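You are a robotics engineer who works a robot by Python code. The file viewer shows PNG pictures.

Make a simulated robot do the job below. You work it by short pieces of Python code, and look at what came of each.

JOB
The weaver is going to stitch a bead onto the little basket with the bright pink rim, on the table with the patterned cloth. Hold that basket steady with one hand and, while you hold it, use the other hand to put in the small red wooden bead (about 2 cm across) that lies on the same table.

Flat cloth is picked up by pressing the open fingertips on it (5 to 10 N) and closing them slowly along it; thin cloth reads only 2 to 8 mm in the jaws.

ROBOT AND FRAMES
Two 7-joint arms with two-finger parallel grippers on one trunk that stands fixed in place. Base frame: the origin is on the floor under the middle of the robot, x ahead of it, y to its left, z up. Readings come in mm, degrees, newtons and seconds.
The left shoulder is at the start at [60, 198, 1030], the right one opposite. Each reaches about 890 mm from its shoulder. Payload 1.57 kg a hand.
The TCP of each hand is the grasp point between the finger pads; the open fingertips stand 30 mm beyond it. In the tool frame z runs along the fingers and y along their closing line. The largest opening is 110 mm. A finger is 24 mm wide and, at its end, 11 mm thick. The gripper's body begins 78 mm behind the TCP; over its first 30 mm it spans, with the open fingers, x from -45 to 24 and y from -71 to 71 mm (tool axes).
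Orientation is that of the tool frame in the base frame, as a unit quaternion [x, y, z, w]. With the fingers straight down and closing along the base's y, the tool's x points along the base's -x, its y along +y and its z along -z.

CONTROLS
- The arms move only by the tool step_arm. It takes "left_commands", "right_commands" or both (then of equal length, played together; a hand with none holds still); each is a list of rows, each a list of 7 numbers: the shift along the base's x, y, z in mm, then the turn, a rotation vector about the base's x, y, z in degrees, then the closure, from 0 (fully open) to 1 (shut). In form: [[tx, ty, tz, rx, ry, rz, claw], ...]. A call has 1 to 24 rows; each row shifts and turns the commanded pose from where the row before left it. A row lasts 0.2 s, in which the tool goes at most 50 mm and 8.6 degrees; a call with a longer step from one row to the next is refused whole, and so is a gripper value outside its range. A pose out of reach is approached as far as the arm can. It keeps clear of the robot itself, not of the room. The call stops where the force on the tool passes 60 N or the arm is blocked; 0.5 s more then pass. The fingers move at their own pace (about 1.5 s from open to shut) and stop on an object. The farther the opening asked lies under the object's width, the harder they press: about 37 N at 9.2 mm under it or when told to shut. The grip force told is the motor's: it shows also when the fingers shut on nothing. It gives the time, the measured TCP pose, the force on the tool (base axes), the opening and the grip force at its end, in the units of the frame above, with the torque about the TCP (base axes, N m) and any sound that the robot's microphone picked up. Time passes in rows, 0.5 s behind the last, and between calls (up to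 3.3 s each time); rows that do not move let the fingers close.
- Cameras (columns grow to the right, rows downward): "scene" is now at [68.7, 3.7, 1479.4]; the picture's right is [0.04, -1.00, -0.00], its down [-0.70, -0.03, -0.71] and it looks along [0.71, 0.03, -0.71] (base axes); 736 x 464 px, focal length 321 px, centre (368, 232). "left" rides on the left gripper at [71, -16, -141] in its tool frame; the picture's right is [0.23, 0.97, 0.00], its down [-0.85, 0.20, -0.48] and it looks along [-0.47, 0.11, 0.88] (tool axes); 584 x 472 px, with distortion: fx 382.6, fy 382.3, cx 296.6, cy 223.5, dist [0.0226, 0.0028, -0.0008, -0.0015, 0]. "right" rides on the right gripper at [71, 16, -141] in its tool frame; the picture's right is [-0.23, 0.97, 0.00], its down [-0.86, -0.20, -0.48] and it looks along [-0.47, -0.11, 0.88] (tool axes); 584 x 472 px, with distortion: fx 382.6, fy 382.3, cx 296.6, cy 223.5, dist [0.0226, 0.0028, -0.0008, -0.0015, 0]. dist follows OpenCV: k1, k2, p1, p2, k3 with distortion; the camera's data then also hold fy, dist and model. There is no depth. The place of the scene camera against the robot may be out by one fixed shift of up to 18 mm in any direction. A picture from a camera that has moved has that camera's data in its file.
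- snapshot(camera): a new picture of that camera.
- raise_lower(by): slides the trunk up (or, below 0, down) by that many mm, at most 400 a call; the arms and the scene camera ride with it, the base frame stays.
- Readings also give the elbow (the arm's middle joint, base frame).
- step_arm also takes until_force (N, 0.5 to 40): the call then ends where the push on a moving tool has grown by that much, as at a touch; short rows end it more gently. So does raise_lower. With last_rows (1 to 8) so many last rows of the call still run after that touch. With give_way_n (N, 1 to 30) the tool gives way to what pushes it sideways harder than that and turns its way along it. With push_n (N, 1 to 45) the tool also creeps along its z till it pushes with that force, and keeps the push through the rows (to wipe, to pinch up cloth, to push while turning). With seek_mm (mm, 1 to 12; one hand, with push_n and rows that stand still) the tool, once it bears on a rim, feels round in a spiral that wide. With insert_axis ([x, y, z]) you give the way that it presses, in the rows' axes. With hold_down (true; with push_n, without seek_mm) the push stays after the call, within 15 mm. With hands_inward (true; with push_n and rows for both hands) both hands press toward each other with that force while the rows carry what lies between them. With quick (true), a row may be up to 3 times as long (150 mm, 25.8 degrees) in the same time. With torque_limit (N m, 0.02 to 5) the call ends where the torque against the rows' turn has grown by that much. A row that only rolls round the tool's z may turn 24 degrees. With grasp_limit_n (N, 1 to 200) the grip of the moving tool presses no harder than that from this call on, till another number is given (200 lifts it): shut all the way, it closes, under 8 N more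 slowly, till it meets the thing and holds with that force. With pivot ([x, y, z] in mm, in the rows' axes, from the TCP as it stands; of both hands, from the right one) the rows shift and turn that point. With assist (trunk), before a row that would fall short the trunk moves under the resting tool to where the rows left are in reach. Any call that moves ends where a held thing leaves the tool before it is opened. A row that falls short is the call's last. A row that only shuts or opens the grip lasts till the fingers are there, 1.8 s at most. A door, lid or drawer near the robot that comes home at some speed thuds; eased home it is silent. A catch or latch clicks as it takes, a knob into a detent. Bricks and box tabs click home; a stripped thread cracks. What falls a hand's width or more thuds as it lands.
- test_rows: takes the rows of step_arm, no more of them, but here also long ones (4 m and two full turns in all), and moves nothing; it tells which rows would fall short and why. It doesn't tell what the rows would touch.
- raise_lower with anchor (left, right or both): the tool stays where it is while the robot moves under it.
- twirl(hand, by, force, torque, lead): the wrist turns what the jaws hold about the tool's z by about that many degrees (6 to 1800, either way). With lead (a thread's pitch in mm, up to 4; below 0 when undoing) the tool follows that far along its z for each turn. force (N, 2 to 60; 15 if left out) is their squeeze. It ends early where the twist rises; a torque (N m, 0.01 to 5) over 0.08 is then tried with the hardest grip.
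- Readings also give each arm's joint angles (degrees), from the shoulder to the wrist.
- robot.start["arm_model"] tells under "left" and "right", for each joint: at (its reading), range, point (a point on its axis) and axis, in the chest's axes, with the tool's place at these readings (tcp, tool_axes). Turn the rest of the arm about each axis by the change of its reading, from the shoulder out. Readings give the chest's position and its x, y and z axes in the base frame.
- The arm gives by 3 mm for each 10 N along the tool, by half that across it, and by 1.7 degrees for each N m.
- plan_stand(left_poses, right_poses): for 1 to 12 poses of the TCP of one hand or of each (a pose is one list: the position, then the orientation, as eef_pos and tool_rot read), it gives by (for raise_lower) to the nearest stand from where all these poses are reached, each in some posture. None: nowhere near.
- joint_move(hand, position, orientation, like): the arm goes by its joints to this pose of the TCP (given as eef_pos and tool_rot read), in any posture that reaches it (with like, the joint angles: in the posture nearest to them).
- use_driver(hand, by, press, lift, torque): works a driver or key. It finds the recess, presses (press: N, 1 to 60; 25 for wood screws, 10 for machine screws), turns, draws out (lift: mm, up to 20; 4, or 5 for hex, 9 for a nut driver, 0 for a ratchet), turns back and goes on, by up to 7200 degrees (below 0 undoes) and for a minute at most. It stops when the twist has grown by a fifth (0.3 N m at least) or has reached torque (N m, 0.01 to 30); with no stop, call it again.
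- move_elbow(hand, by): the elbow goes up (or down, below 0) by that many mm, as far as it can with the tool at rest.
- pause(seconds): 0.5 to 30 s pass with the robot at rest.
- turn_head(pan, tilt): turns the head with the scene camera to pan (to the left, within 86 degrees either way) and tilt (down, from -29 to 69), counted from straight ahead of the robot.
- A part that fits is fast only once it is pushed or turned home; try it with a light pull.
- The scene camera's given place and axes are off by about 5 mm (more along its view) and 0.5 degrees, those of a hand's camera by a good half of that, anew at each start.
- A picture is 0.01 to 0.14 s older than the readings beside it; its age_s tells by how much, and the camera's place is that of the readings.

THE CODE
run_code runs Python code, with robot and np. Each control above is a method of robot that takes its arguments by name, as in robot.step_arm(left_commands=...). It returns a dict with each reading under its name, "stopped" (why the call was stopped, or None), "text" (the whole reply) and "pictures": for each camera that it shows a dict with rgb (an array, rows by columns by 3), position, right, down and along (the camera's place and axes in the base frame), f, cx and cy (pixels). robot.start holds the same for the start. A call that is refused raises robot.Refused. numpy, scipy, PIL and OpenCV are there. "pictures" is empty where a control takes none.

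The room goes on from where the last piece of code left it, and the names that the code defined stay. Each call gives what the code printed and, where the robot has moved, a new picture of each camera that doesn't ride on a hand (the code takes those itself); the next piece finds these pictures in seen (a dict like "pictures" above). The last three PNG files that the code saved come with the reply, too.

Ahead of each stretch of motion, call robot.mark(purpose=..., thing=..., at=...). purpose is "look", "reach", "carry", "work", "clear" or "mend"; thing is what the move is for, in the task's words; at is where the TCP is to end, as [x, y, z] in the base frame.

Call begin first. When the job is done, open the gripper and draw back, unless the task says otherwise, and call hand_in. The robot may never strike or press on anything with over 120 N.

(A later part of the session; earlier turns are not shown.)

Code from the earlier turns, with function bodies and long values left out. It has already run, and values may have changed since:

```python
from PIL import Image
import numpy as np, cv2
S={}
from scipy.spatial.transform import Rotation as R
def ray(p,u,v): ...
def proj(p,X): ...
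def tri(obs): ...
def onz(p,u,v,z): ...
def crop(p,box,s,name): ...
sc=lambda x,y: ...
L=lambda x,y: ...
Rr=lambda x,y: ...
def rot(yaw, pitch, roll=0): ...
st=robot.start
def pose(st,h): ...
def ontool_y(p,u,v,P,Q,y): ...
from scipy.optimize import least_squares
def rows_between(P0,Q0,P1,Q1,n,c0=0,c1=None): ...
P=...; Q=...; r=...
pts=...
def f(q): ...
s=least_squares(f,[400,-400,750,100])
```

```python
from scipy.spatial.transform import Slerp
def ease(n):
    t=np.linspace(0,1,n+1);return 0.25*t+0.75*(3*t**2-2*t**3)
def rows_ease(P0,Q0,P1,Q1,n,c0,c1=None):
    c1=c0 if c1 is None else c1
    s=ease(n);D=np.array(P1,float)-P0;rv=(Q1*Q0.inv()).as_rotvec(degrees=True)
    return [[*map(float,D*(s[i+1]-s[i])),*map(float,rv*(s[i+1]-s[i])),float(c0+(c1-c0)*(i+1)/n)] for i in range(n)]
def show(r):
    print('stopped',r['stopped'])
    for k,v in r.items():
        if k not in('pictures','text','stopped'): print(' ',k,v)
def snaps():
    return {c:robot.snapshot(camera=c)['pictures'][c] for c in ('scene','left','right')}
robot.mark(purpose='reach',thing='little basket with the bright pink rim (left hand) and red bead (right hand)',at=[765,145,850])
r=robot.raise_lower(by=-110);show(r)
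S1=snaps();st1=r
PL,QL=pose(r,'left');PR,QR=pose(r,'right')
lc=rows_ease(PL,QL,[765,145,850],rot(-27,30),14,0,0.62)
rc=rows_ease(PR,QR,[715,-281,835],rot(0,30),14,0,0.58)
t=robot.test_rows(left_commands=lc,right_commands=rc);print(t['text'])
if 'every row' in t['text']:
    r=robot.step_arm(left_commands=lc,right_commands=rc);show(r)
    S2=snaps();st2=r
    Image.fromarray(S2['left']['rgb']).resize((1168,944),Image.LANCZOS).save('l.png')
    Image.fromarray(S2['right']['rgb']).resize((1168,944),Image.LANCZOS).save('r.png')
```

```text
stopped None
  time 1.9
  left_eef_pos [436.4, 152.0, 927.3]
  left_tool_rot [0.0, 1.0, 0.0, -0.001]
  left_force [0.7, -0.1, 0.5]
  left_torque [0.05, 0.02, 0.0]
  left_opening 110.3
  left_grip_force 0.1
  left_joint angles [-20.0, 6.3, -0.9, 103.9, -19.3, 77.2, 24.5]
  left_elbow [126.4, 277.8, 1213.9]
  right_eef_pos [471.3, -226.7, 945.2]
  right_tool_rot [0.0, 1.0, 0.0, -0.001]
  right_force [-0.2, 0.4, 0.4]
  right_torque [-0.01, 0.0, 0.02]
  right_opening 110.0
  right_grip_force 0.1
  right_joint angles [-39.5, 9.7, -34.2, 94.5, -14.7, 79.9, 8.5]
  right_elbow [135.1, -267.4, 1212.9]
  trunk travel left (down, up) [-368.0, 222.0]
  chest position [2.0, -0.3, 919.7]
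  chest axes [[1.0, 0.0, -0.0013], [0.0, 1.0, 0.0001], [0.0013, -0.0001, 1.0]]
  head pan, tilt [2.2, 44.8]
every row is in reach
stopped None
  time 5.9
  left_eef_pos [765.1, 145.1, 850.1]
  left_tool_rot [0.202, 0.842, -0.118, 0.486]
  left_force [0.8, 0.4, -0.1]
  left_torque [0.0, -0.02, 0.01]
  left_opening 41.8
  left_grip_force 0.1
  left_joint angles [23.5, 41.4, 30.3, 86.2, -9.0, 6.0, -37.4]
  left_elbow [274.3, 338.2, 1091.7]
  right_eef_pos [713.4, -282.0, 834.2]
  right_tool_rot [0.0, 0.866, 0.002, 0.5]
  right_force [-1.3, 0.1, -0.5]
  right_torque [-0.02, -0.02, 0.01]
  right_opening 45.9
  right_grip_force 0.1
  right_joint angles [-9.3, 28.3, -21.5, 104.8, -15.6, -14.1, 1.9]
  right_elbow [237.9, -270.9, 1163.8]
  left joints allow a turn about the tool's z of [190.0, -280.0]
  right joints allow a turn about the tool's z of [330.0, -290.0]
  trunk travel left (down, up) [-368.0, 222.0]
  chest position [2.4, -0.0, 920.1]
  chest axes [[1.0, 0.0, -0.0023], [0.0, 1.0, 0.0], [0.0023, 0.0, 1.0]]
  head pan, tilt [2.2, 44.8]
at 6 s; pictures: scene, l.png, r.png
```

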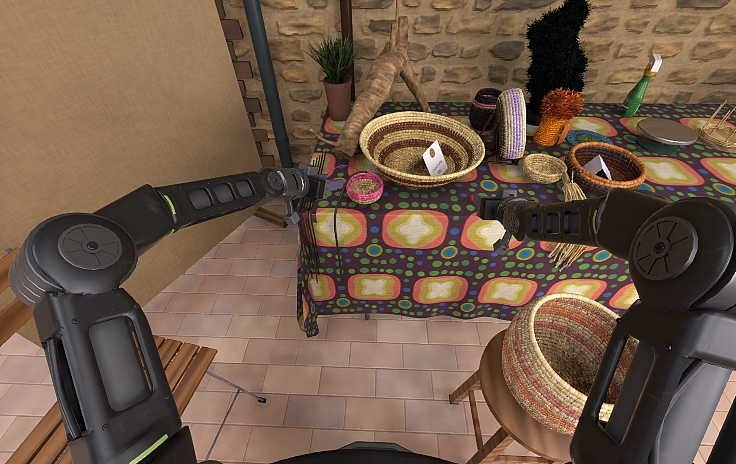

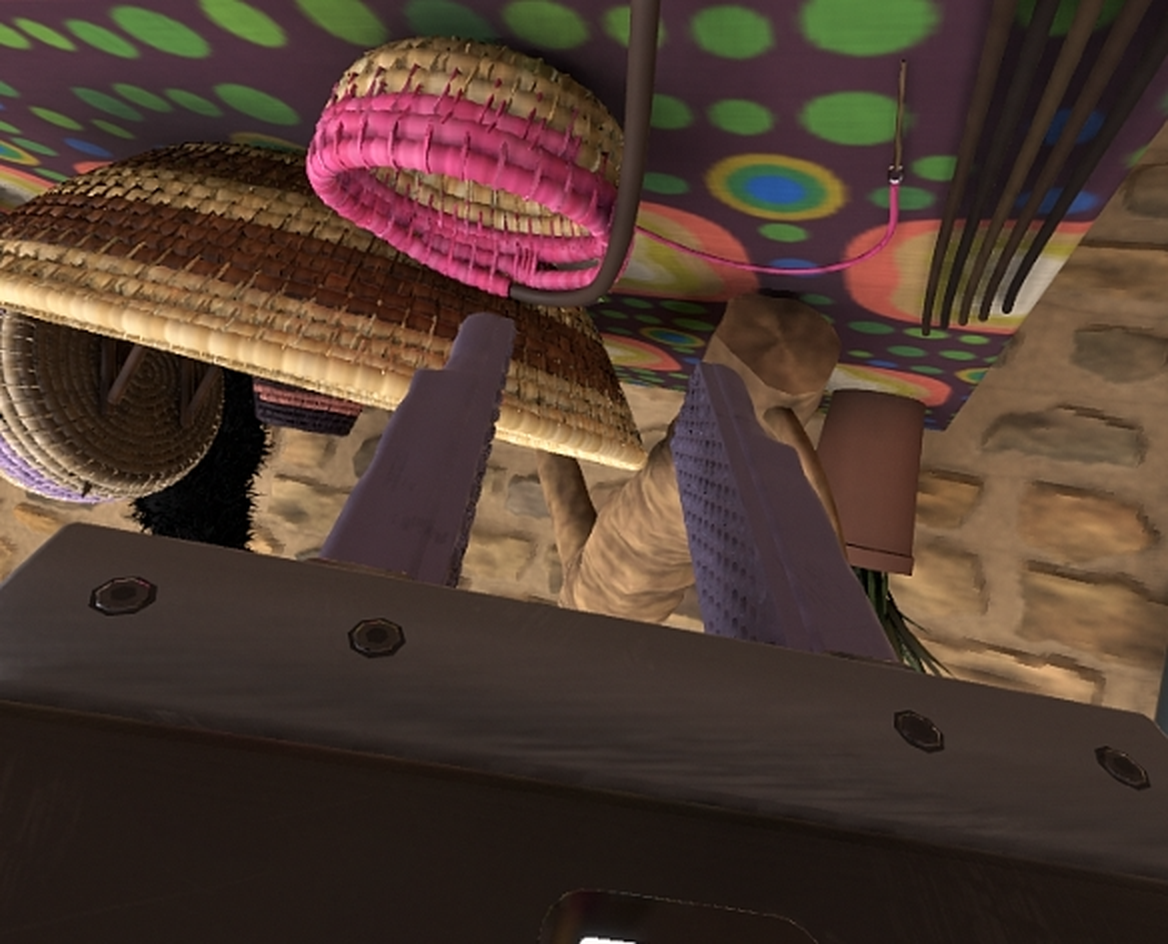

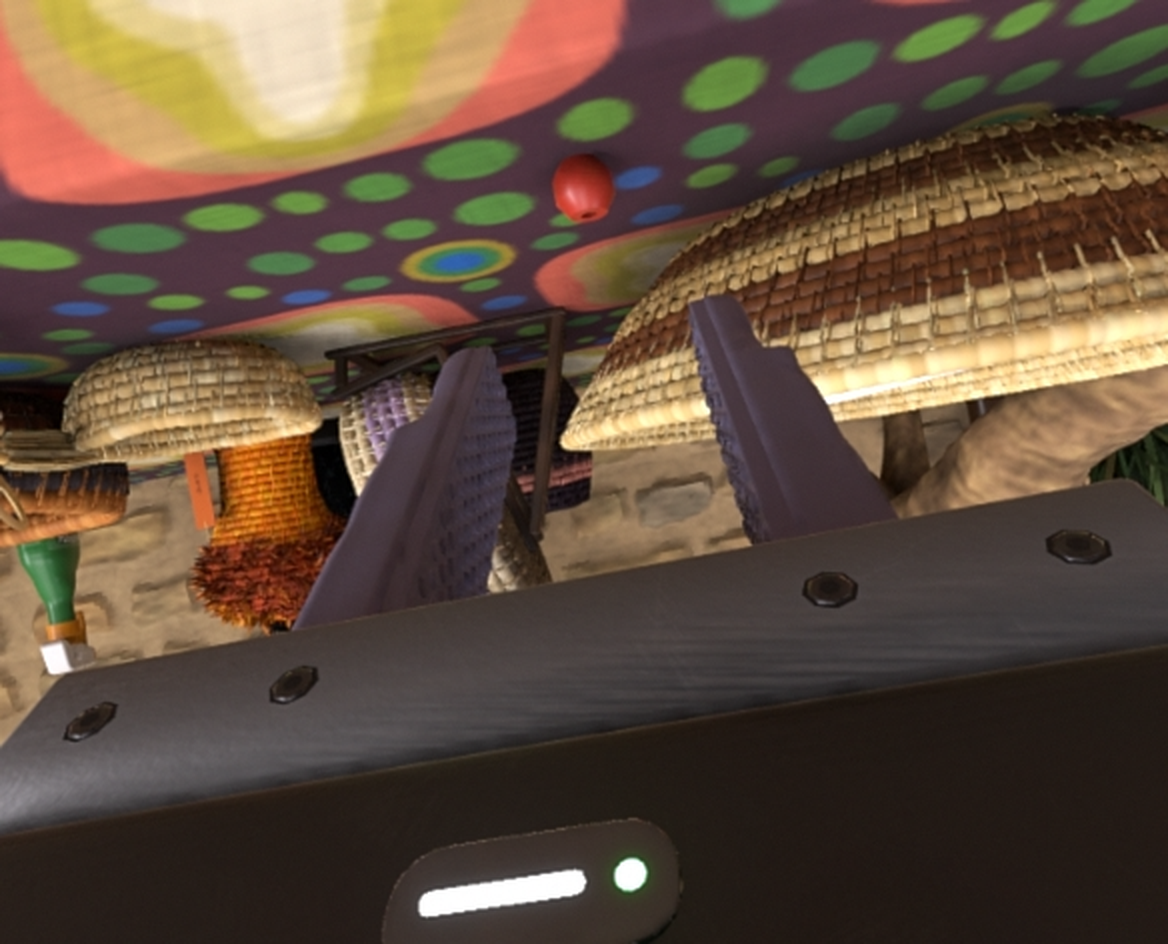

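```python
def avg(cam,n=6):
    ps=[robot.snapshot(camera=cam)['pictures'][cam] for i in range(n)]
    p=dict(ps[-1]);p['rgb']=np.mean([q['rgb'] for q in ps],0).round().astype(np.uint8);return p
S2={c:avg(c) for c in ('scene','left','right')}
crop(S2['scene'],(300,145,420,255),9,'a.png')
crop(S2['left'],(140,0,340,170),6,'b.png')
crop(S2['scene'],(410,160,550,250),9,'c.png')
for c in S2: print(c,{k:v for k,v in S2[c].items() if k!='rgb'})
```

```text
scene {'position': array([  69.8,    3.8, 1369.2]), 'right': array([ 3.920e-02, -9.992e-01, -1.000e-04]), 'down': array([-0.7053, -0.0276, -0.7083]), 'along': array([ 0.7078,  0.0278, -0.7059]), 'f': 321.1, 'cx': 368.0, 'cy': 232.0, 'age_s': 0.038}
left {'position': array([616.8, 202.9, 859.9]), 'right': array([ 0.3402,  0.9187, -0.2002]), 'down': array([0.1046, 0.1747, 0.9791]), 'along': array([ 0.9345, -0.3541, -0.0367]), 'f': 382.6, 'cx': 296.6, 'cy': 223.5, 'fy': 382.3, 'dist': array([ 0.0226,  0.0028, -0.0008, -0.0015,  0.    ]), 'model': 'radial', 'age_s': 0.028}
right {'position': array([ 555.8, -263. ,  842.9]), 'right': array([0.1107, 0.9734, 0.2006]), 'down': array([ 0.0154, -0.2035,  0.9789]), 'along': array([ 0.9937, -0.1053, -0.0375]), 'f': 382.6, 'cx': 296.6, 'cy': 223.5, 'fy': 382.3, 'dist': array([ 0.0226,  0.0028, -0.0008, -0.0015,  0.    ]), 'model': 'radial', 'age_s': 0.051}
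at 6 s; pictures: a.png, b.png, c.png
```

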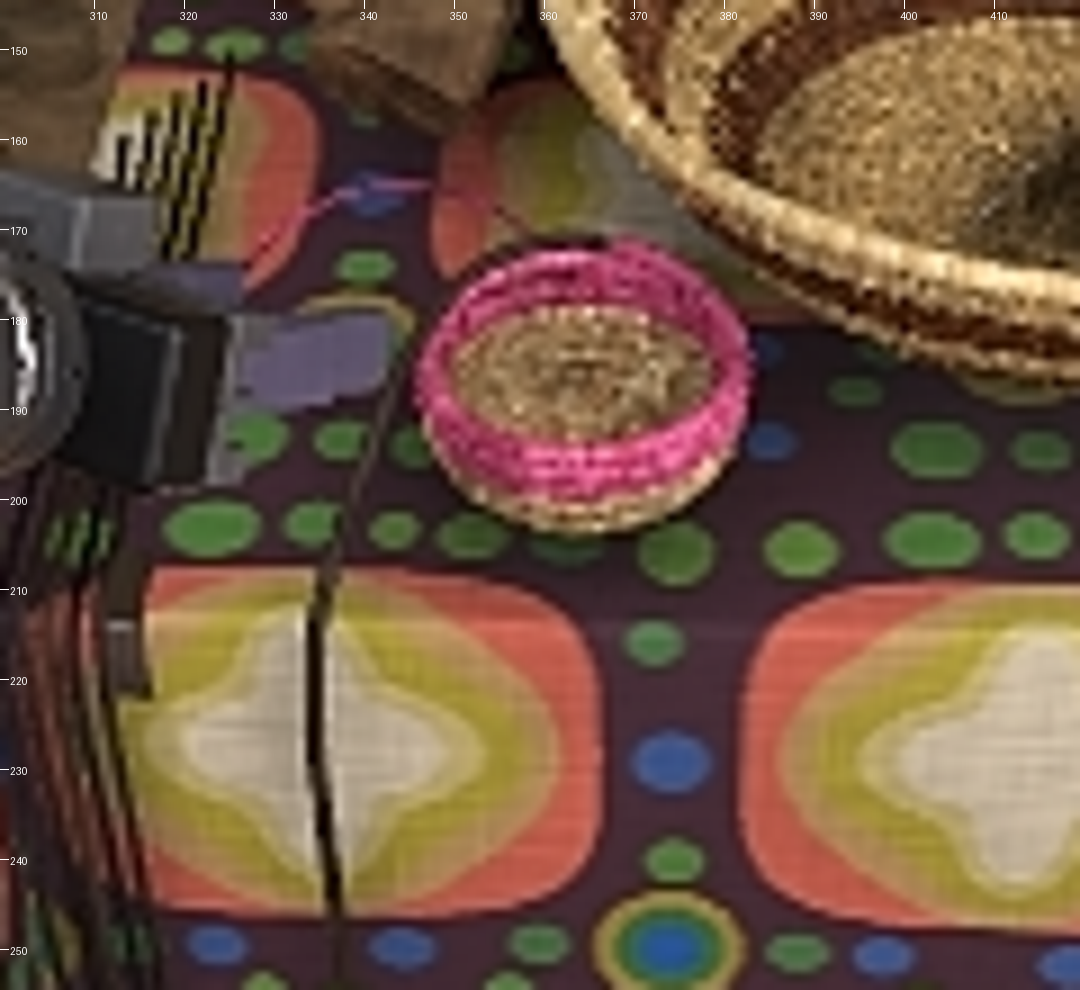

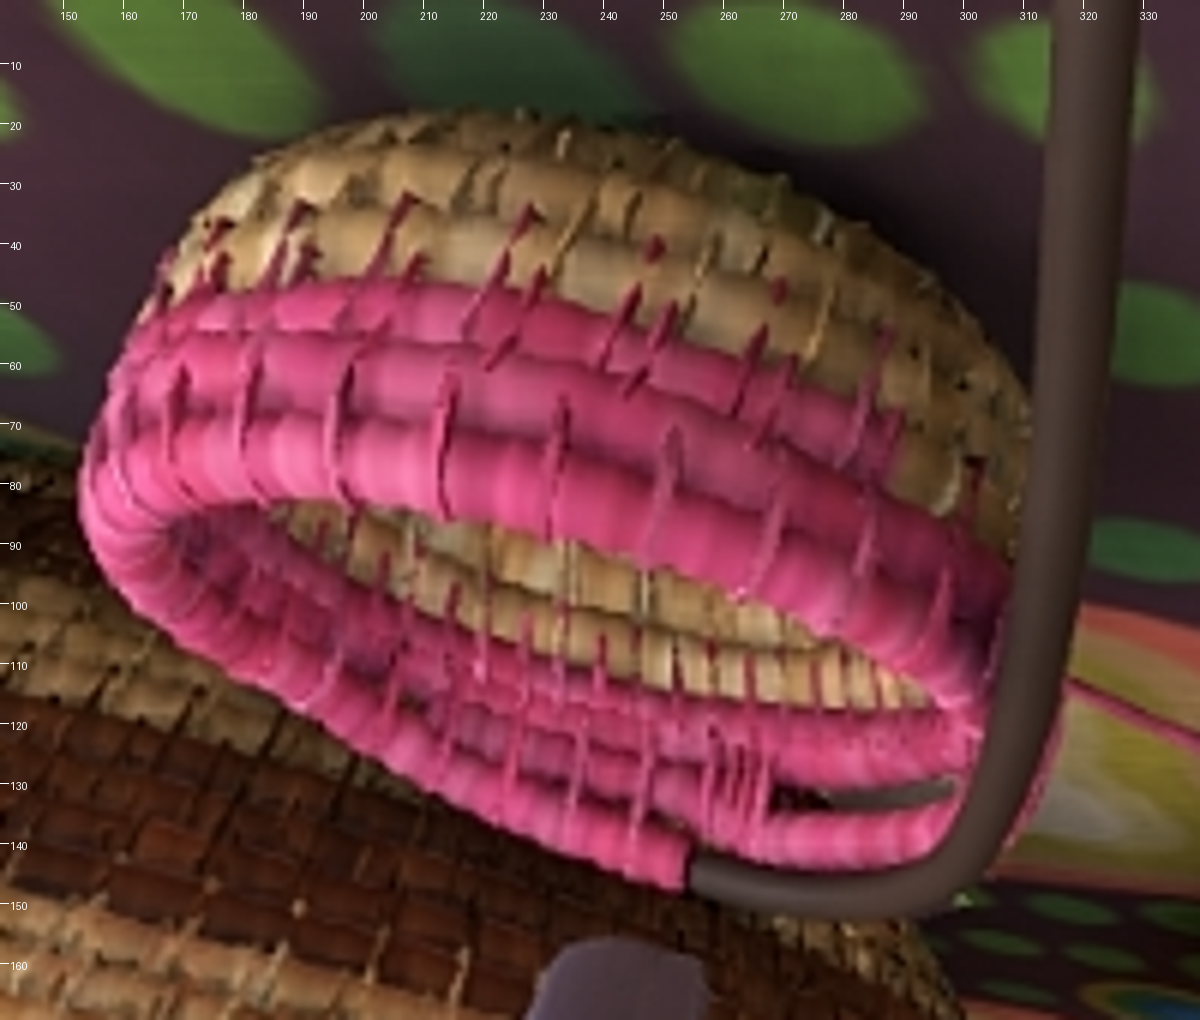

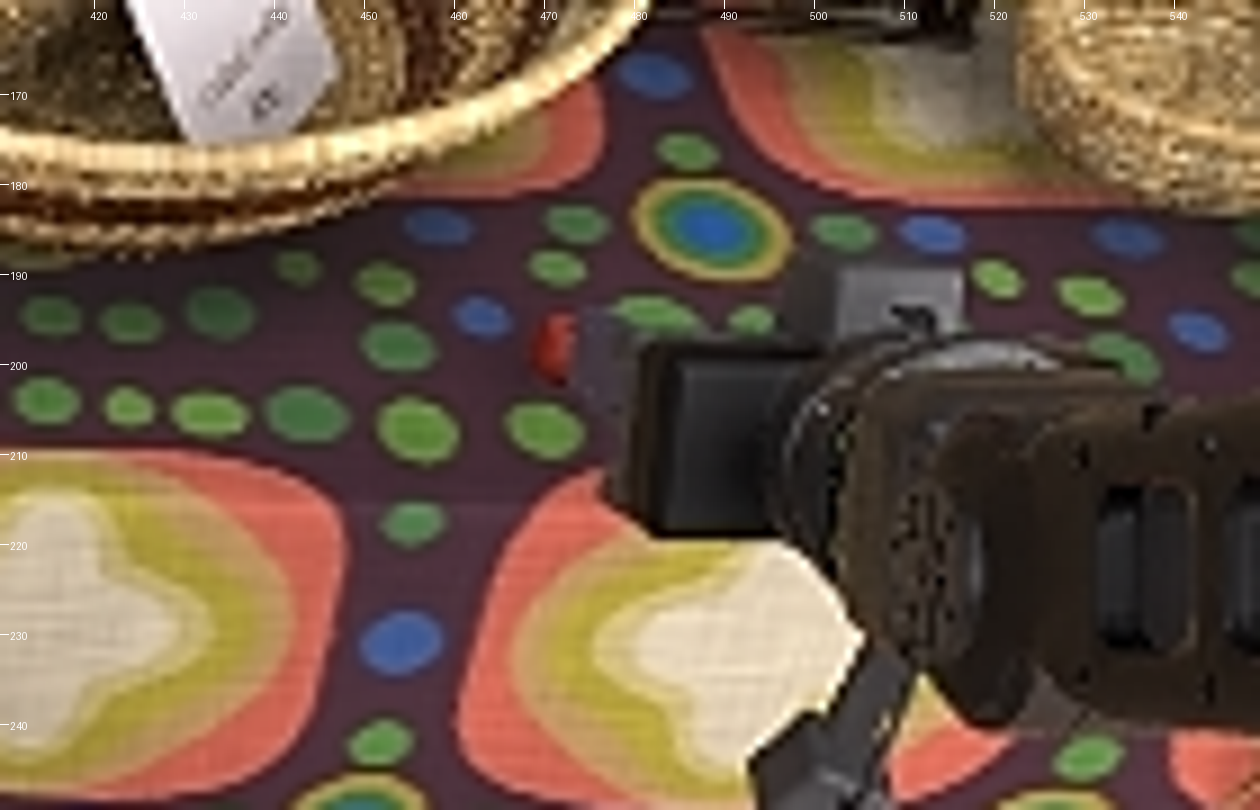

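```python
def corr(p,q):
    p=dict(p);M=np.stack([p['right'],p['down'],p['along']],1)
    p['position']=np.array(p['position'])+M@q[:3]
    M=M@R.from_rotvec(q[3:6],degrees=True).as_matrix()
    p['right'],p['down'],p['along']=M[:,0],M[:,1],M[:,2];return p
h2=lambda x,y:(x/2-.25,y/2-.25)
D=[dict(l=h2(776,187),s0=(340.2,207.8)),dict(l=h2(784,233),s2=(340,174.2),s0=(342.2,199.3)),dict(l=h2(740,117),s2=(337.5,193.4),s0=(340,218.7)),
dict(l=h2(733,32),s2=(334.3,202.7),s0=(336.8,228)),dict(l=h2(545,25),s2=(351.8,204.3),s0=(353.5,229.8)),dict(l=h2(245,23),s2=(388.5,205.6),s0=(387.2,231.3)),
dict(l=h2(162,31),s2=(403.2,204.5),s0=(401,230.3)),dict(l=h2(100,31),s2=(414.6,204),s0=(411.4,229.8)),dict(l=h2(255,104),s2=(403.6,194.5),s0=(401.2,220.1)),
dict(l=h2(188,104),s2=(415,194.6),r=h2(1029,76)),dict(l=h2(141,97),s2=(424,195.4),r=h2(954,92)),dict(l=h2(107,104),s2=(433.8,194.3),r=h2(866,121),s0=(429.3,219.6)),
dict(r=h2(596,120),s2=(470,207.3),s0=(462.4,232.8)),dict(r=h2(724,84),s2=(455.9,207.3),s0=(449.5,233)),dict(r=h2(835,67),s2=(443.5,205.5),s0=(438.2,231.3)),
dict(r=h2(938,39),s2=(432.8,205.5),s0=(428.2,231.1)),dict(r=h2(1023,21),s2=(423.8,204.7),l=h2(47,34)),dict(r=h2(718,140),s2=(453.8,198),s0=(447.7,223.6)),
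dict(r=h2(711,176),s2=(452.3,191),s0=(446.5,216.5)),dict(r=h2(636,178),s2=(463,194.7),s0=(456.4,220.4)),dict(r=h2(656,215),s2=(458,184.7),s0=(452.1,210.3)),
dict(r=h2(458,261),s2=(488.7,185)),dict(r=h2(555,241),s2=(473.5,184.3),s0=(466.4,209.5)),dict(r=h2(306,297),s2=(513,185.5)),dict(r=h2(504,303),s2=(482.2,167.8),s0=(475.2,193.2)),
dict(r=h2(80,309),s2=(542.5,196.3)),dict(r=h2(176,302),s2=(530.7,192.5))]
F=[('left',S,st,(12,55.1,30),(417,195)),('left',S,st,(-12,55.1,30),(399.5,235.5)),('left',S,st,(12,-55.1,30),(181,143)),('left',S,st,(-12,-55.1,30),(179.3,187)),
('left',S2,st2,(12,20.9,30),(349,181)),('left',S2,st2,(-12,20.9,30),(335.5,222)),('left',S2,st2,(12,-20.9,30),(257,160)),
('right',S,st,(12,-55,30),(180,186.5)),('right',S,st,(-12,-55,30),(196.5,227.5)),('right',S,st,(12,55,30),(415.5,135)),('right',S,st,(-12,55,30),(417.5,178.5)),
('right',S2,st2,(12,-23,30),(246,173.5)),('right',S2,st2,(-12,-23,30),(257.5,214)),('right',S2,st2,(12,23,30),(344.5,151))]
FS=[('left',(10,59,30),(264,269.5)),('left',(10,-59,30),(329.5,271.3)),('right',(10,59,30),(468.5,254.3)),('right',(10,-59,30),(534.5,255.3))]
G=[dict(s0=sc(252,512)[1:],l0=h2(369,482)),dict(s0=sc(253,460)[1:],l0=h2(338,544)),dict(s0=sc(461,519)[1:],l0=h2(81,427),r0=h2(663,465)),dict(s0=sc(164,650)[1:],l0=h2(528,372),r0=h2(933,278)),dict(s0=sc(516,664)[1:],r0=h2(550,356),l0=h2(128,281))]
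def res(x,wf=1/1.5):
    qs={'scene':x[:6],'left':x[6:12],'right':x[12:18]};zt=x[18]
    C={'s0':corr(S['scene'],qs['scene']),'s2':corr(S2['scene'],qs['scene']),'l':corr(S2['left'],qs['left']),'r':corr(S2['right'],qs['right']),'l0':corr(S['left'],qs['left']),'r0':corr(S['right'],qs['right'])}
    o=[]
    for i,d in enumerate(D):
        X=[x[19+2*i],x[20+2*i],zt]
        for k,uv in d.items(): o+=list((proj(C[k],X)[0]-uv)/(0.4 if k[0]=='s' else 0.8))
    n=19+2*len(D)
    for i,d in enumerate(G):
        for k,uv in d.items(): o+=list((proj(C[k],x[n+3*i:n+3*i+3])[0]-uv)/(0.5 if k[0]=='s' else 0.8))
    for h,SS,ss,pt,uv in F:
        P,Q=pose(ss,h);o+=list((proj(corr(SS[h],qs[h]),P+Q.apply(pt))[0]-uv)*wf)
    for h,pt,uv in FS:
        P,Q=pose(st,h);o+=list((proj(C['s0'],P+Q.apply(pt))[0]-uv)/1.5)
    o+=list(x[:3]/10)+list(x[3:6]/.5)+list(x[6:9]/3)+list(x[9:12]/.3)+list(x[12:15]/3)+list(x[15:18]/.3)
    return np.array(o)
x0=[0]*18+[745]
for d in D:
    x0+=list((onz(S2['scene'],*d['s2'],745) if 's2' in d else onz(S['scene'],*d['s0'],745))[:2])
x0+=[778,15,571,780,13,654,762,-226,586,757,135,281,749,-344,285]
for wf in (0.01,1/1.5):
    s=least_squares(res,np.array(x0,float),args=(wf,));x=s.x
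    cov=np.linalg.inv(s.jac.T@s.jac)
    print(x[:18].round(2).reshape(3,6),'zt',x[18],np.sqrt(cov[18,18]),'rms',np.sqrt(np.mean(s.fun**2)))
    qs={'scene':x[:6],'left':x[6:12],'right':x[12:18]};zt=x[18]
    print('bead',tri([(corr(S['scene'],qs['scene']),464.6,224.3),(corr(S2['right'],qs['right']),*h2(583,187))]))
print(s.fun[-54:].round(1))
crop(S2['right'],(260,65,325,125),14,'a.png')
crop(S1['scene'],(290,140,520,280),5,'b.png')
```

```text
[[ 3.02  2.65 -3.05 -0.62 -0.46  0.39]
 [-1.71 -2.24  1.34  0.08  0.05  0.02]
 [-1.46  1.9   2.02 -0.13  0.07 -0.16]] zt 730.9790945426456 1.685964598467013 rms 0.4135664445361544
bead (array([ 836.7, -279.2,  739.8]), [0.1, 0.1])
[[ 2.79  2.6  -1.59 -0.63 -0.35  0.4 ]
 [-2.13 -3.76  3.27  0.03 -0.09 -0.01]
 [-3.31  1.27  2.86 -0.17  0.09 -0.14]] zt 730.2024615893233 0.398731727994131 rms 0.6445369967220371
bead (array([ 837.4, -280.9,  739.1]), [0.1, 0.1])
[-1.3 -0.9 -1.4  0.3  0.2 -0.9 -1.5  2.1  0.4 -1.1 -0.   0.8  3.2 -0.2
  1.5 -1.2  2.1  0.1 -0.2 -1.5  1.2  2.1 -1.7 -0.9 -0.1  1.6 -2.7 -0.2
  0.8  0.  -0.8 -0.1  0.5 -0.1 -0.3  0.3  0.3  0.3 -0.2 -1.3 -0.7  0.8
 -0.7 -1.3  1.1  0.1 -0.3 -0.  -1.1  0.4  1.  -0.6  0.3 -0.5]
at 6 s; pictures: a.png, b.png
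```

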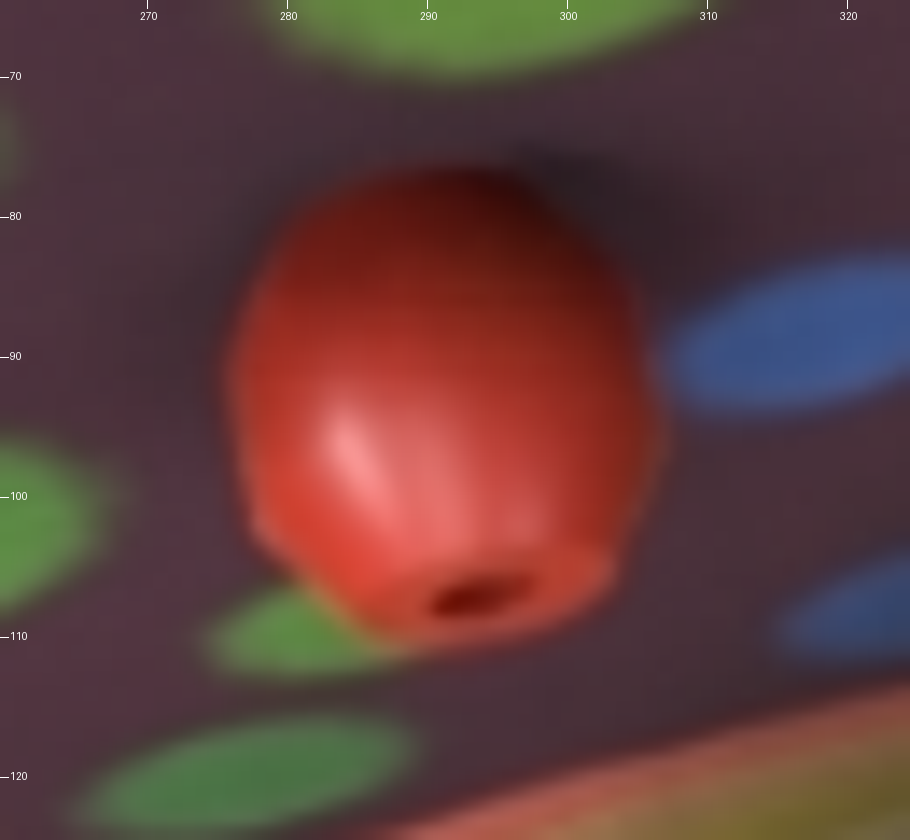

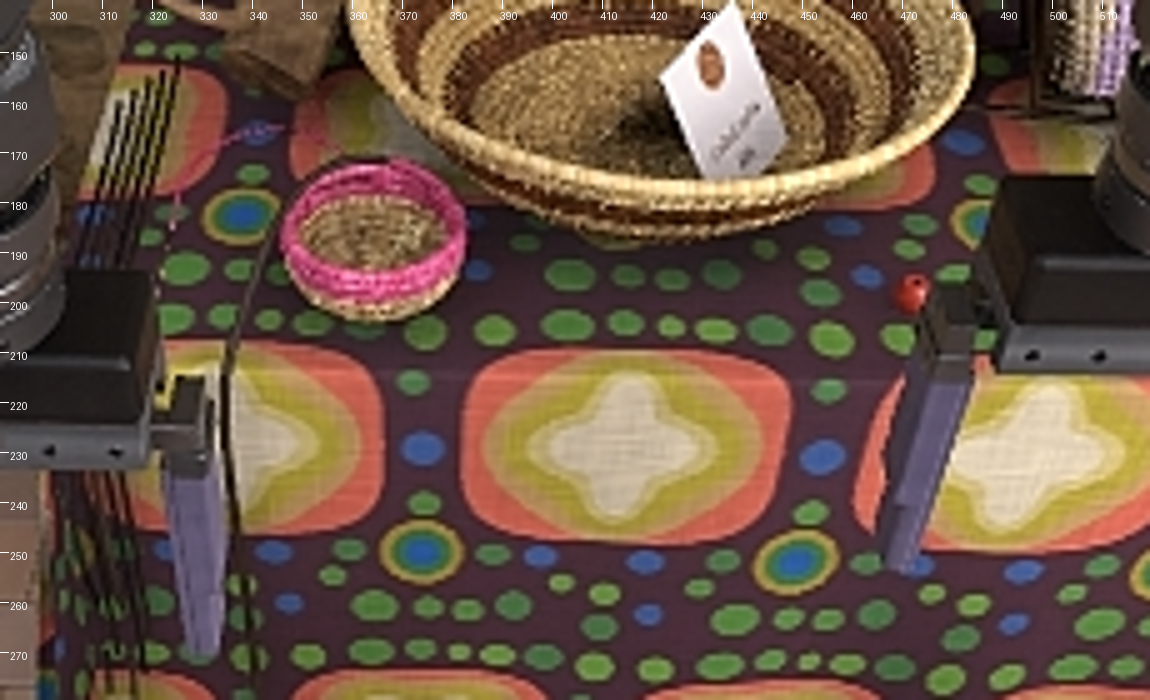

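```python
C=lambda SS,c:corr(SS[c],qs[c])
cs,cl,cr,c0,c1=C(S2,'scene'),C(S2,'left'),C(S2,'right'),C(S,'scene'),C(S1,'scene')
print('bead top',tri([(cr,293.8,107),(c0,465.2,222),(c1,472,195.8)]), onz(cr,293.8,107,751), onz(cr,291.2,93.3,740.6))
print('edge',onz(cs,372,214,zt).round(),onz(cs,455,215.3,zt).round(),onz(cs,325,213,zt).round())
print('coil end',tri([(cl,254,144),(cs,367,171.7)]))
# rim centre-line points
rl=[(245,141),(225,133),(200,119),(180,106),(165,95),(159,85),(165,78),(180,75),(200,76),(225,80),(250,87),(275,97),(293,107),(305,118),(308,128),(290,139),(275,139)]
rs=[(370,172.5),(376,175.5),(381,182),(381.3,187),(378,191.5),(372,194.3),(364,195.2),(356,194),(350,191),(347,186.5),(348.5,181),(353,176.5),(360,173.5)]
th=np.linspace(0,2*np.pi,1440)
def helix(q): # starts at the far side (top end), runs via the right side, sinking
    a=-th
    return np.stack([q[0]+(q[3]-q[5]*th/6.283)*np.cos(a),q[1]+(q[3]-q[5]*th/6.283)*np.sin(a),q[2]-q[4]*th/6.283],1)
def f(q):
    H=helix(q);o=[]
    for cam,pts,w in((cl,rl,1/1.5),(cs,rs,1/.5)):
        U=proj(cam,H)
        for p in pts:o.append(w*np.min(np.linalg.norm(U-p,axis=1)))
    return o+[q[5]/2]
s=least_squares(f,[850,45,775,52,5,0],diff_step=1e-4,x_scale=1);print(s.x.round(1),s.fun.round(1));hq=s.x
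# strand
sl=np.array([(254,144),(270,147.5),(285,148),(297,144),(305,133),(310,115),(315,90),(318,60),(320,30),(322,2)],float)
ss=np.array([(367,171.7),(361,171.2),(355,172.6),(350,176),(346.5,180.5),(344,186),(341,192.5),(338.5,199),(336,207),(334.5,214),(334,228)],float)
ssd=np.stack([np.interp(np.linspace(0,len(ss)-1,300),range(len(ss)),ss[:,i]) for i in (0,1)],1)
for p in sl:
    c=[tri([(cl,*p),(cs,*u)]) for u in ssd];print(p,min(c,key=lambda t:t[1][0]))
print('needle',onz(cl,*h2(903,62),zt+1).round(),onz(cl,*h2(896,178),zt+1).round())
from PIL import ImageDraw
def over(p,box,s,curves,name):
    im=Image.fromarray(p['rgb']).crop(box).resize(((box[2]-box[0])*s,(box[3]-box[1])*s),Image.BICUBIC);d=ImageDraw.Draw(im)
    for X in curves:
        U=(proj(p,X)-box[:2]+.5)*s;d.line([tuple(u) for u in U],fill='cyan')
    im.save(name)
circ=lambda x,y,z,r:np.stack([x+r*np.cos(th),y+r*np.sin(th),z+0*th],1)
cv=[helix(hq),circ(hq[0],hq[1],zt+2,42)]
over(cl,(140,0,340,170),5,cv,'a.png');over(cs,(330,155,400,215),12,cv,'b.png')
# big bowl rim
pb=[(cs,u,v) for u,v in [(361,140),(368,158),(385,170),(420,177),(455,174),(477,163),(483,148),(470,126),(420,113),(380,118)]]+[(cr,*h2(u,v)) for u,v in [(570,440),(830,398),(950,372),(1100,350)]]+[(cl,*h2(u,v)) for u,v in [(20,292),(200,338),(380,390),(550,440),(635,460)]]
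s=least_squares(lambda q:[np.min(np.linalg.norm(proj(c,circ(*q))-[u,v],axis=1)) for c,u,v in pb],[1000,-130,830,180],diff_step=1e-4);print('bowl',s.x.round(),s.fun.round(1))
```

```text
bead top (array([ 838.5, -280.5,  748.5]), [0.7, 0.7, 1.3]) [ 832.44164547 -280.71144301  751.        ] [ 833.15400886 -280.60574657  740.6       ]
edge [768.  22. 730.] [ 769. -221.  730.] [768. 161. 730.]
coil end (array([898.8,  41.3, 787.2]), [0.5, 0.5])
[852.   48.2 778.   54.5   2.2   1. ] [4.7 2.8 0.5 2.5 2.5 0.9 0.7 1.1 0.9 0.9 0.6 0.2 0.3 1.1 1.  2.3 2.4 1.7
 0.1 1.8 0.  1.2 1.1 0.6 0.3 0.3 0.4 1.8 0.7 0.9 0.5]
[254. 144.] (array([791.3, 101.7, 813.6]), [0.1, 0.1])
[270.  147.5] (array([900.4,  55.3, 787.7]), [0.0, 0.0])
[285. 148.] (array([897.2,  70.2, 787.4]), [0.0, 0.0])
[297. 144.] (array([902.3,  77.6, 781.8]), [0.0, 0.0])
[305. 133.] (array([934.4,  69.4, 762.6]), [0.0, 0.0])
[310. 115.] (array([985. ,  49.9, 728. ]), [0.1, 0.1])
[315.  90.] (array([826.8, 114.4, 768.4]), [0.1, 0.1])
[318.  60.] (array([806.9, 120.7, 760.3]), [0.0, 0.0])
[320.  30.] (array([791.7, 124.9, 752.8]), [0.1, 0.1])
[322.   2.] (array([779.8, 128.1, 746.5]), [0.0, 0.0])
needle [829. 184. 731.] [901. 184. 731.]
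bowl [1014. -131.  832.  200.] [1.2 0.2 1.4 0.4 0.1 0.4 2.4 0.1 0.6 0.8 8.2 2.  2.2 2.7 1.1 4.1 7.3 1.1
 5.5]
at 6 s; pictures: a.png, b.png
```

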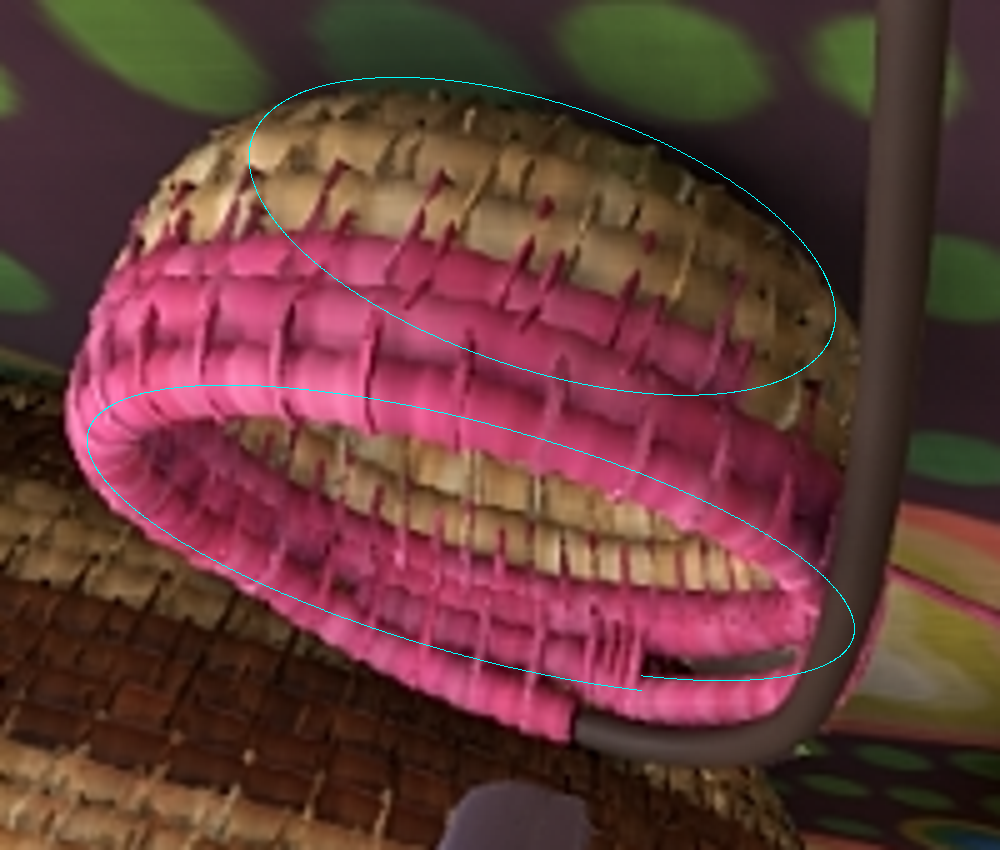

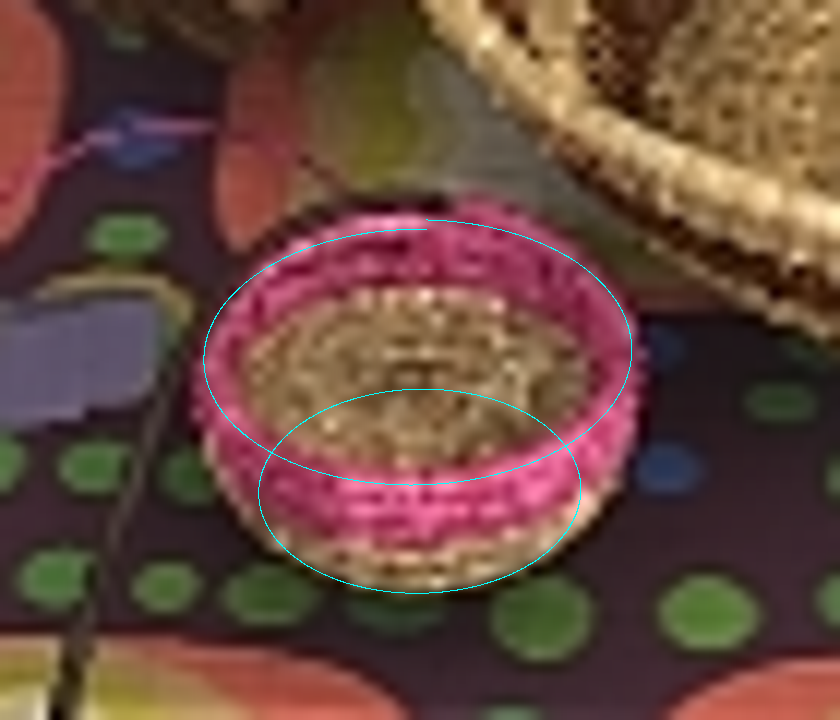

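```python
def pd(U,p):
    a=U[:-1];d=U[1:]-a;t=np.clip(((p-a)*d).sum(1)/(d*d).sum(1),0,1);e=p-(a+t[:,None]*d);n=np.linalg.norm(e,axis=1);i=n.argmin()
    return n[i]*np.sign(d[i,0]*e[i,1]-d[i,1]*e[i,0])
def f(q):
    H=helix(q);o=[]
    for cam,pts,w in((cl,rl,1/1.5),(cs,rs,1/.5)):
        U=proj(cam,H)
        for p in pts:o.append(w*pd(U,np.array(p)))
    return o+[q[5]/2]
s=least_squares(f,[850,46,784,52,5,0]);print(s.x.round(1),s.fun.round(1));hq=s.x
cv=[helix(hq),circ(hq[0],hq[1],zt+2,40),circ(hq[0],hq[1],zt+20,52)]
over(cl,(140,0,340,170),5,cv,'a.png');over(cs,(330,155,400,215),12,cv,'b.png')
# gripper body outline check
def boxe(P,Q,x,y,z):
    E=[]
    for zz in z:E.append(P+Q.apply([[x[0],y[0],zz],[x[1],y[0],zz],[x[1],y[1],zz],[x[0],y[1],zz],[x[0],y[0],zz]]))
    for xx in x:
        for yy in y:E.append(P+Q.apply([[xx,yy,z[0]],[xx,yy,z[1]]]))
    return E
P,Q=pose(st,'left');over(c0,(225,150,355,280),7,boxe(P,Q,(-45,24),(-54,54),(-78,-122)),'c.png')
```

```text
[852.   48.2 778.   54.5   2.3   1. ] [-4.7 -2.8  0.5  2.5  2.5  0.9 -0.7 -1.1 -0.9 -0.9 -0.6 -0.2  0.3  1.1
  1.  -2.3 -2.5 -1.7  0.1  1.8 -0.  -1.2 -1.1 -0.6 -0.3 -0.3  0.4  1.8
  0.7 -0.9  0.5]
at 6 s; pictures: a.png, b.png, c.png
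```

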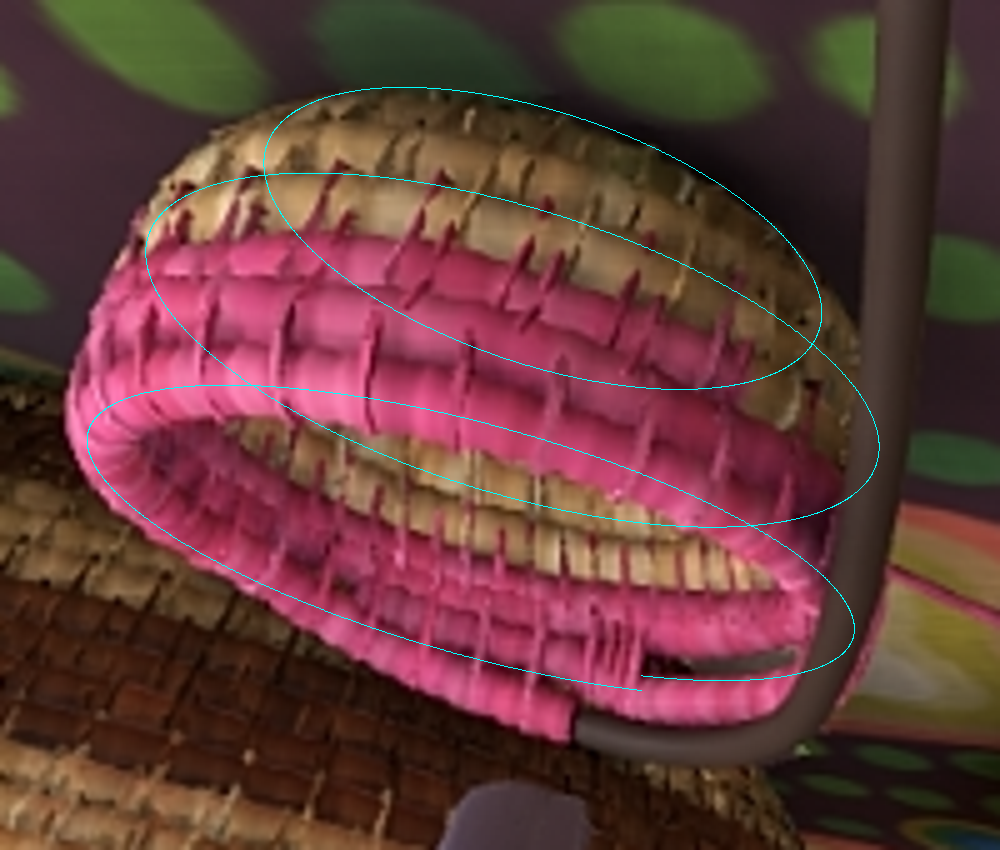

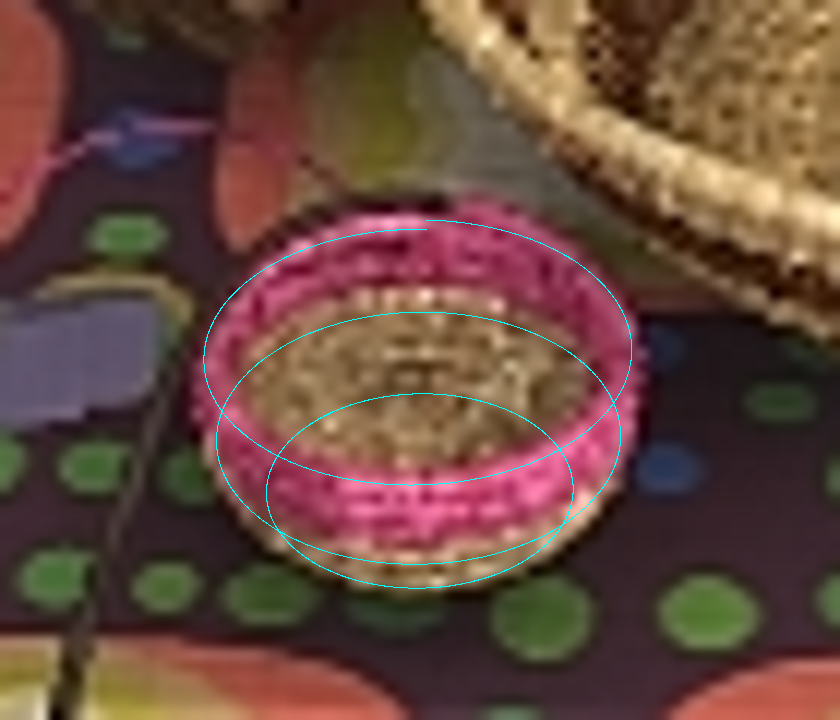

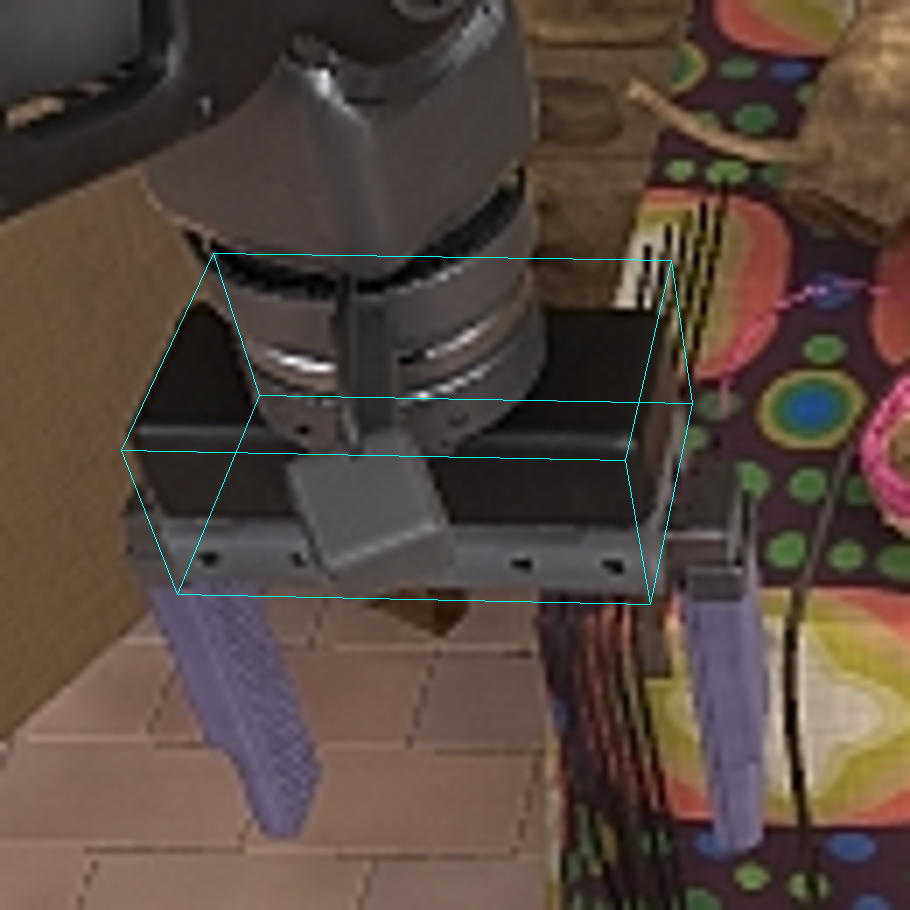

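```python
def dense(a,n=200):
    a=np.array(a,float);return np.stack([np.interp(np.linspace(0,len(a)-1,n),range(len(a)),a[:,i]) for i in (0,1)],1)
near_s=dense([(381.3,187),(378,191.5),(372,194.3),(364,195.2),(356,194),(350,191),(347,186.5)])
far_s=dense([(347,186.5),(348.5,181),(353,176.5),(360,173.5),(367,172),(370,172.5),(376,175.5),(381,182),(381.3,187),(378,191.5)])
for p in [(165,78),(180,75),(200,76),(225,80),(250,87),(275,97),(293,107)]:
    print('near',p,min([tri([(cl,*p),(cs,*u)]) for u in near_s],key=lambda t:t[1][0]))
for p in [(290,139),(275,139),(245,141),(225,133),(200,119),(180,106),(165,95)]:
    print('far',p,min([tri([(cl,*p),(cs,*u)]) for u in far_s],key=lambda t:t[1][0]))
def ring(q):
    a=-th;r=q[3]+q[7]*np.cos(2*a)+q[8]*np.sin(2*a)
    return np.stack([q[0]+r*np.cos(a),q[1]+r*np.sin(a),q[2]-q[4]*(th/6.283-.5)+q[5]*np.cos(a)+q[6]*np.sin(a)],1)
def f(q):
    H=ring(q);o=[]
    for cam,pts,w in((cl,rl,1/1.5),(cs,rs,1/.5)):
        U=proj(cam,H)
        for p in pts:o.append(w*pd(U,np.array(p)))
    return o+[q[5]/4,q[6]/4,q[7]/2,q[8]/2]
s=least_squares(f,[850,46,780,52,5,0,0,0,0]);print(s.x.round(1),s.fun.round(1));rq=s.x
over(cl,(140,0,340,170),5,[ring(rq)],'a.png');over(cs,(330,155,400,215),12,[ring(rq)],'b.png')
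Image.fromarray(S2['left']['rgb']).crop((130,0,480,200)).resize((1400,800),Image.LANCZOS).rotate(180).save('c.png')
```

```text
near (165, 78) (array([811.8,  16.8, 772.6]), [0.0, 0.0])
near (180, 75) (array([832.4,   9.6, 760.8]), [0.0, 0.0])
near (200, 76) (array([863.3,   1.6, 747. ]), [0.0, 0.0])
near (225, 80) (array([802.8,  68.1, 775.7]), [0.0, 0.0])
near (250, 87) (array([810.8,  80.3, 775.5]), [0.0, 0.0])
near (275, 97) (array([822.3,  91.6, 775.9]), [0.0, 0.0])
near (293, 107) (array([835.6,  98.4, 776.2]), [0.1, 0.1])
far (290, 139) (array([871.5,  84.6, 786.8]), [0.0, 0.0])
far (275, 139) (array([829.9,  93.6, 799.4]), [0.1, 0.1])
far (245, 141) (array([796.4,  93.1, 811.3]), [0.1, 0.1])
far (225, 133) (array([889.6,  17.2, 782.8]), [0.1, 0.1])
far (200, 119) (array([871.8,   3.6, 778.6]), [0.2, 0.2])
far (180, 106) (array([853.8,  -3. , 775.6]), [0.1, 0.1])
far (165, 95) (array([835. ,  -1.9, 775. ]), [0.1, 0.1])
[ 8.517e+02  4.830e+01  7.775e+02  5.230e+01  5.900e+00  3.100e+00
  1.900e+00 -2.000e-01 -0.000e+00] [-1.7 -0.7  1.2  1.8  0.4 -0.8  0.2  0.9  1.1  0.6  0.1 -0.4 -0.9 -0.8
  0.1 -0.8 -1.1 -0.3  0.4  0.6 -0.8 -1.1 -0.5  0.1 -0.1 -0.7 -0.5  1.8
  1.4 -0.2  0.8  0.5 -0.1 -0. ]
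at 6 s; pictures: a.png, b.png, c.png
```

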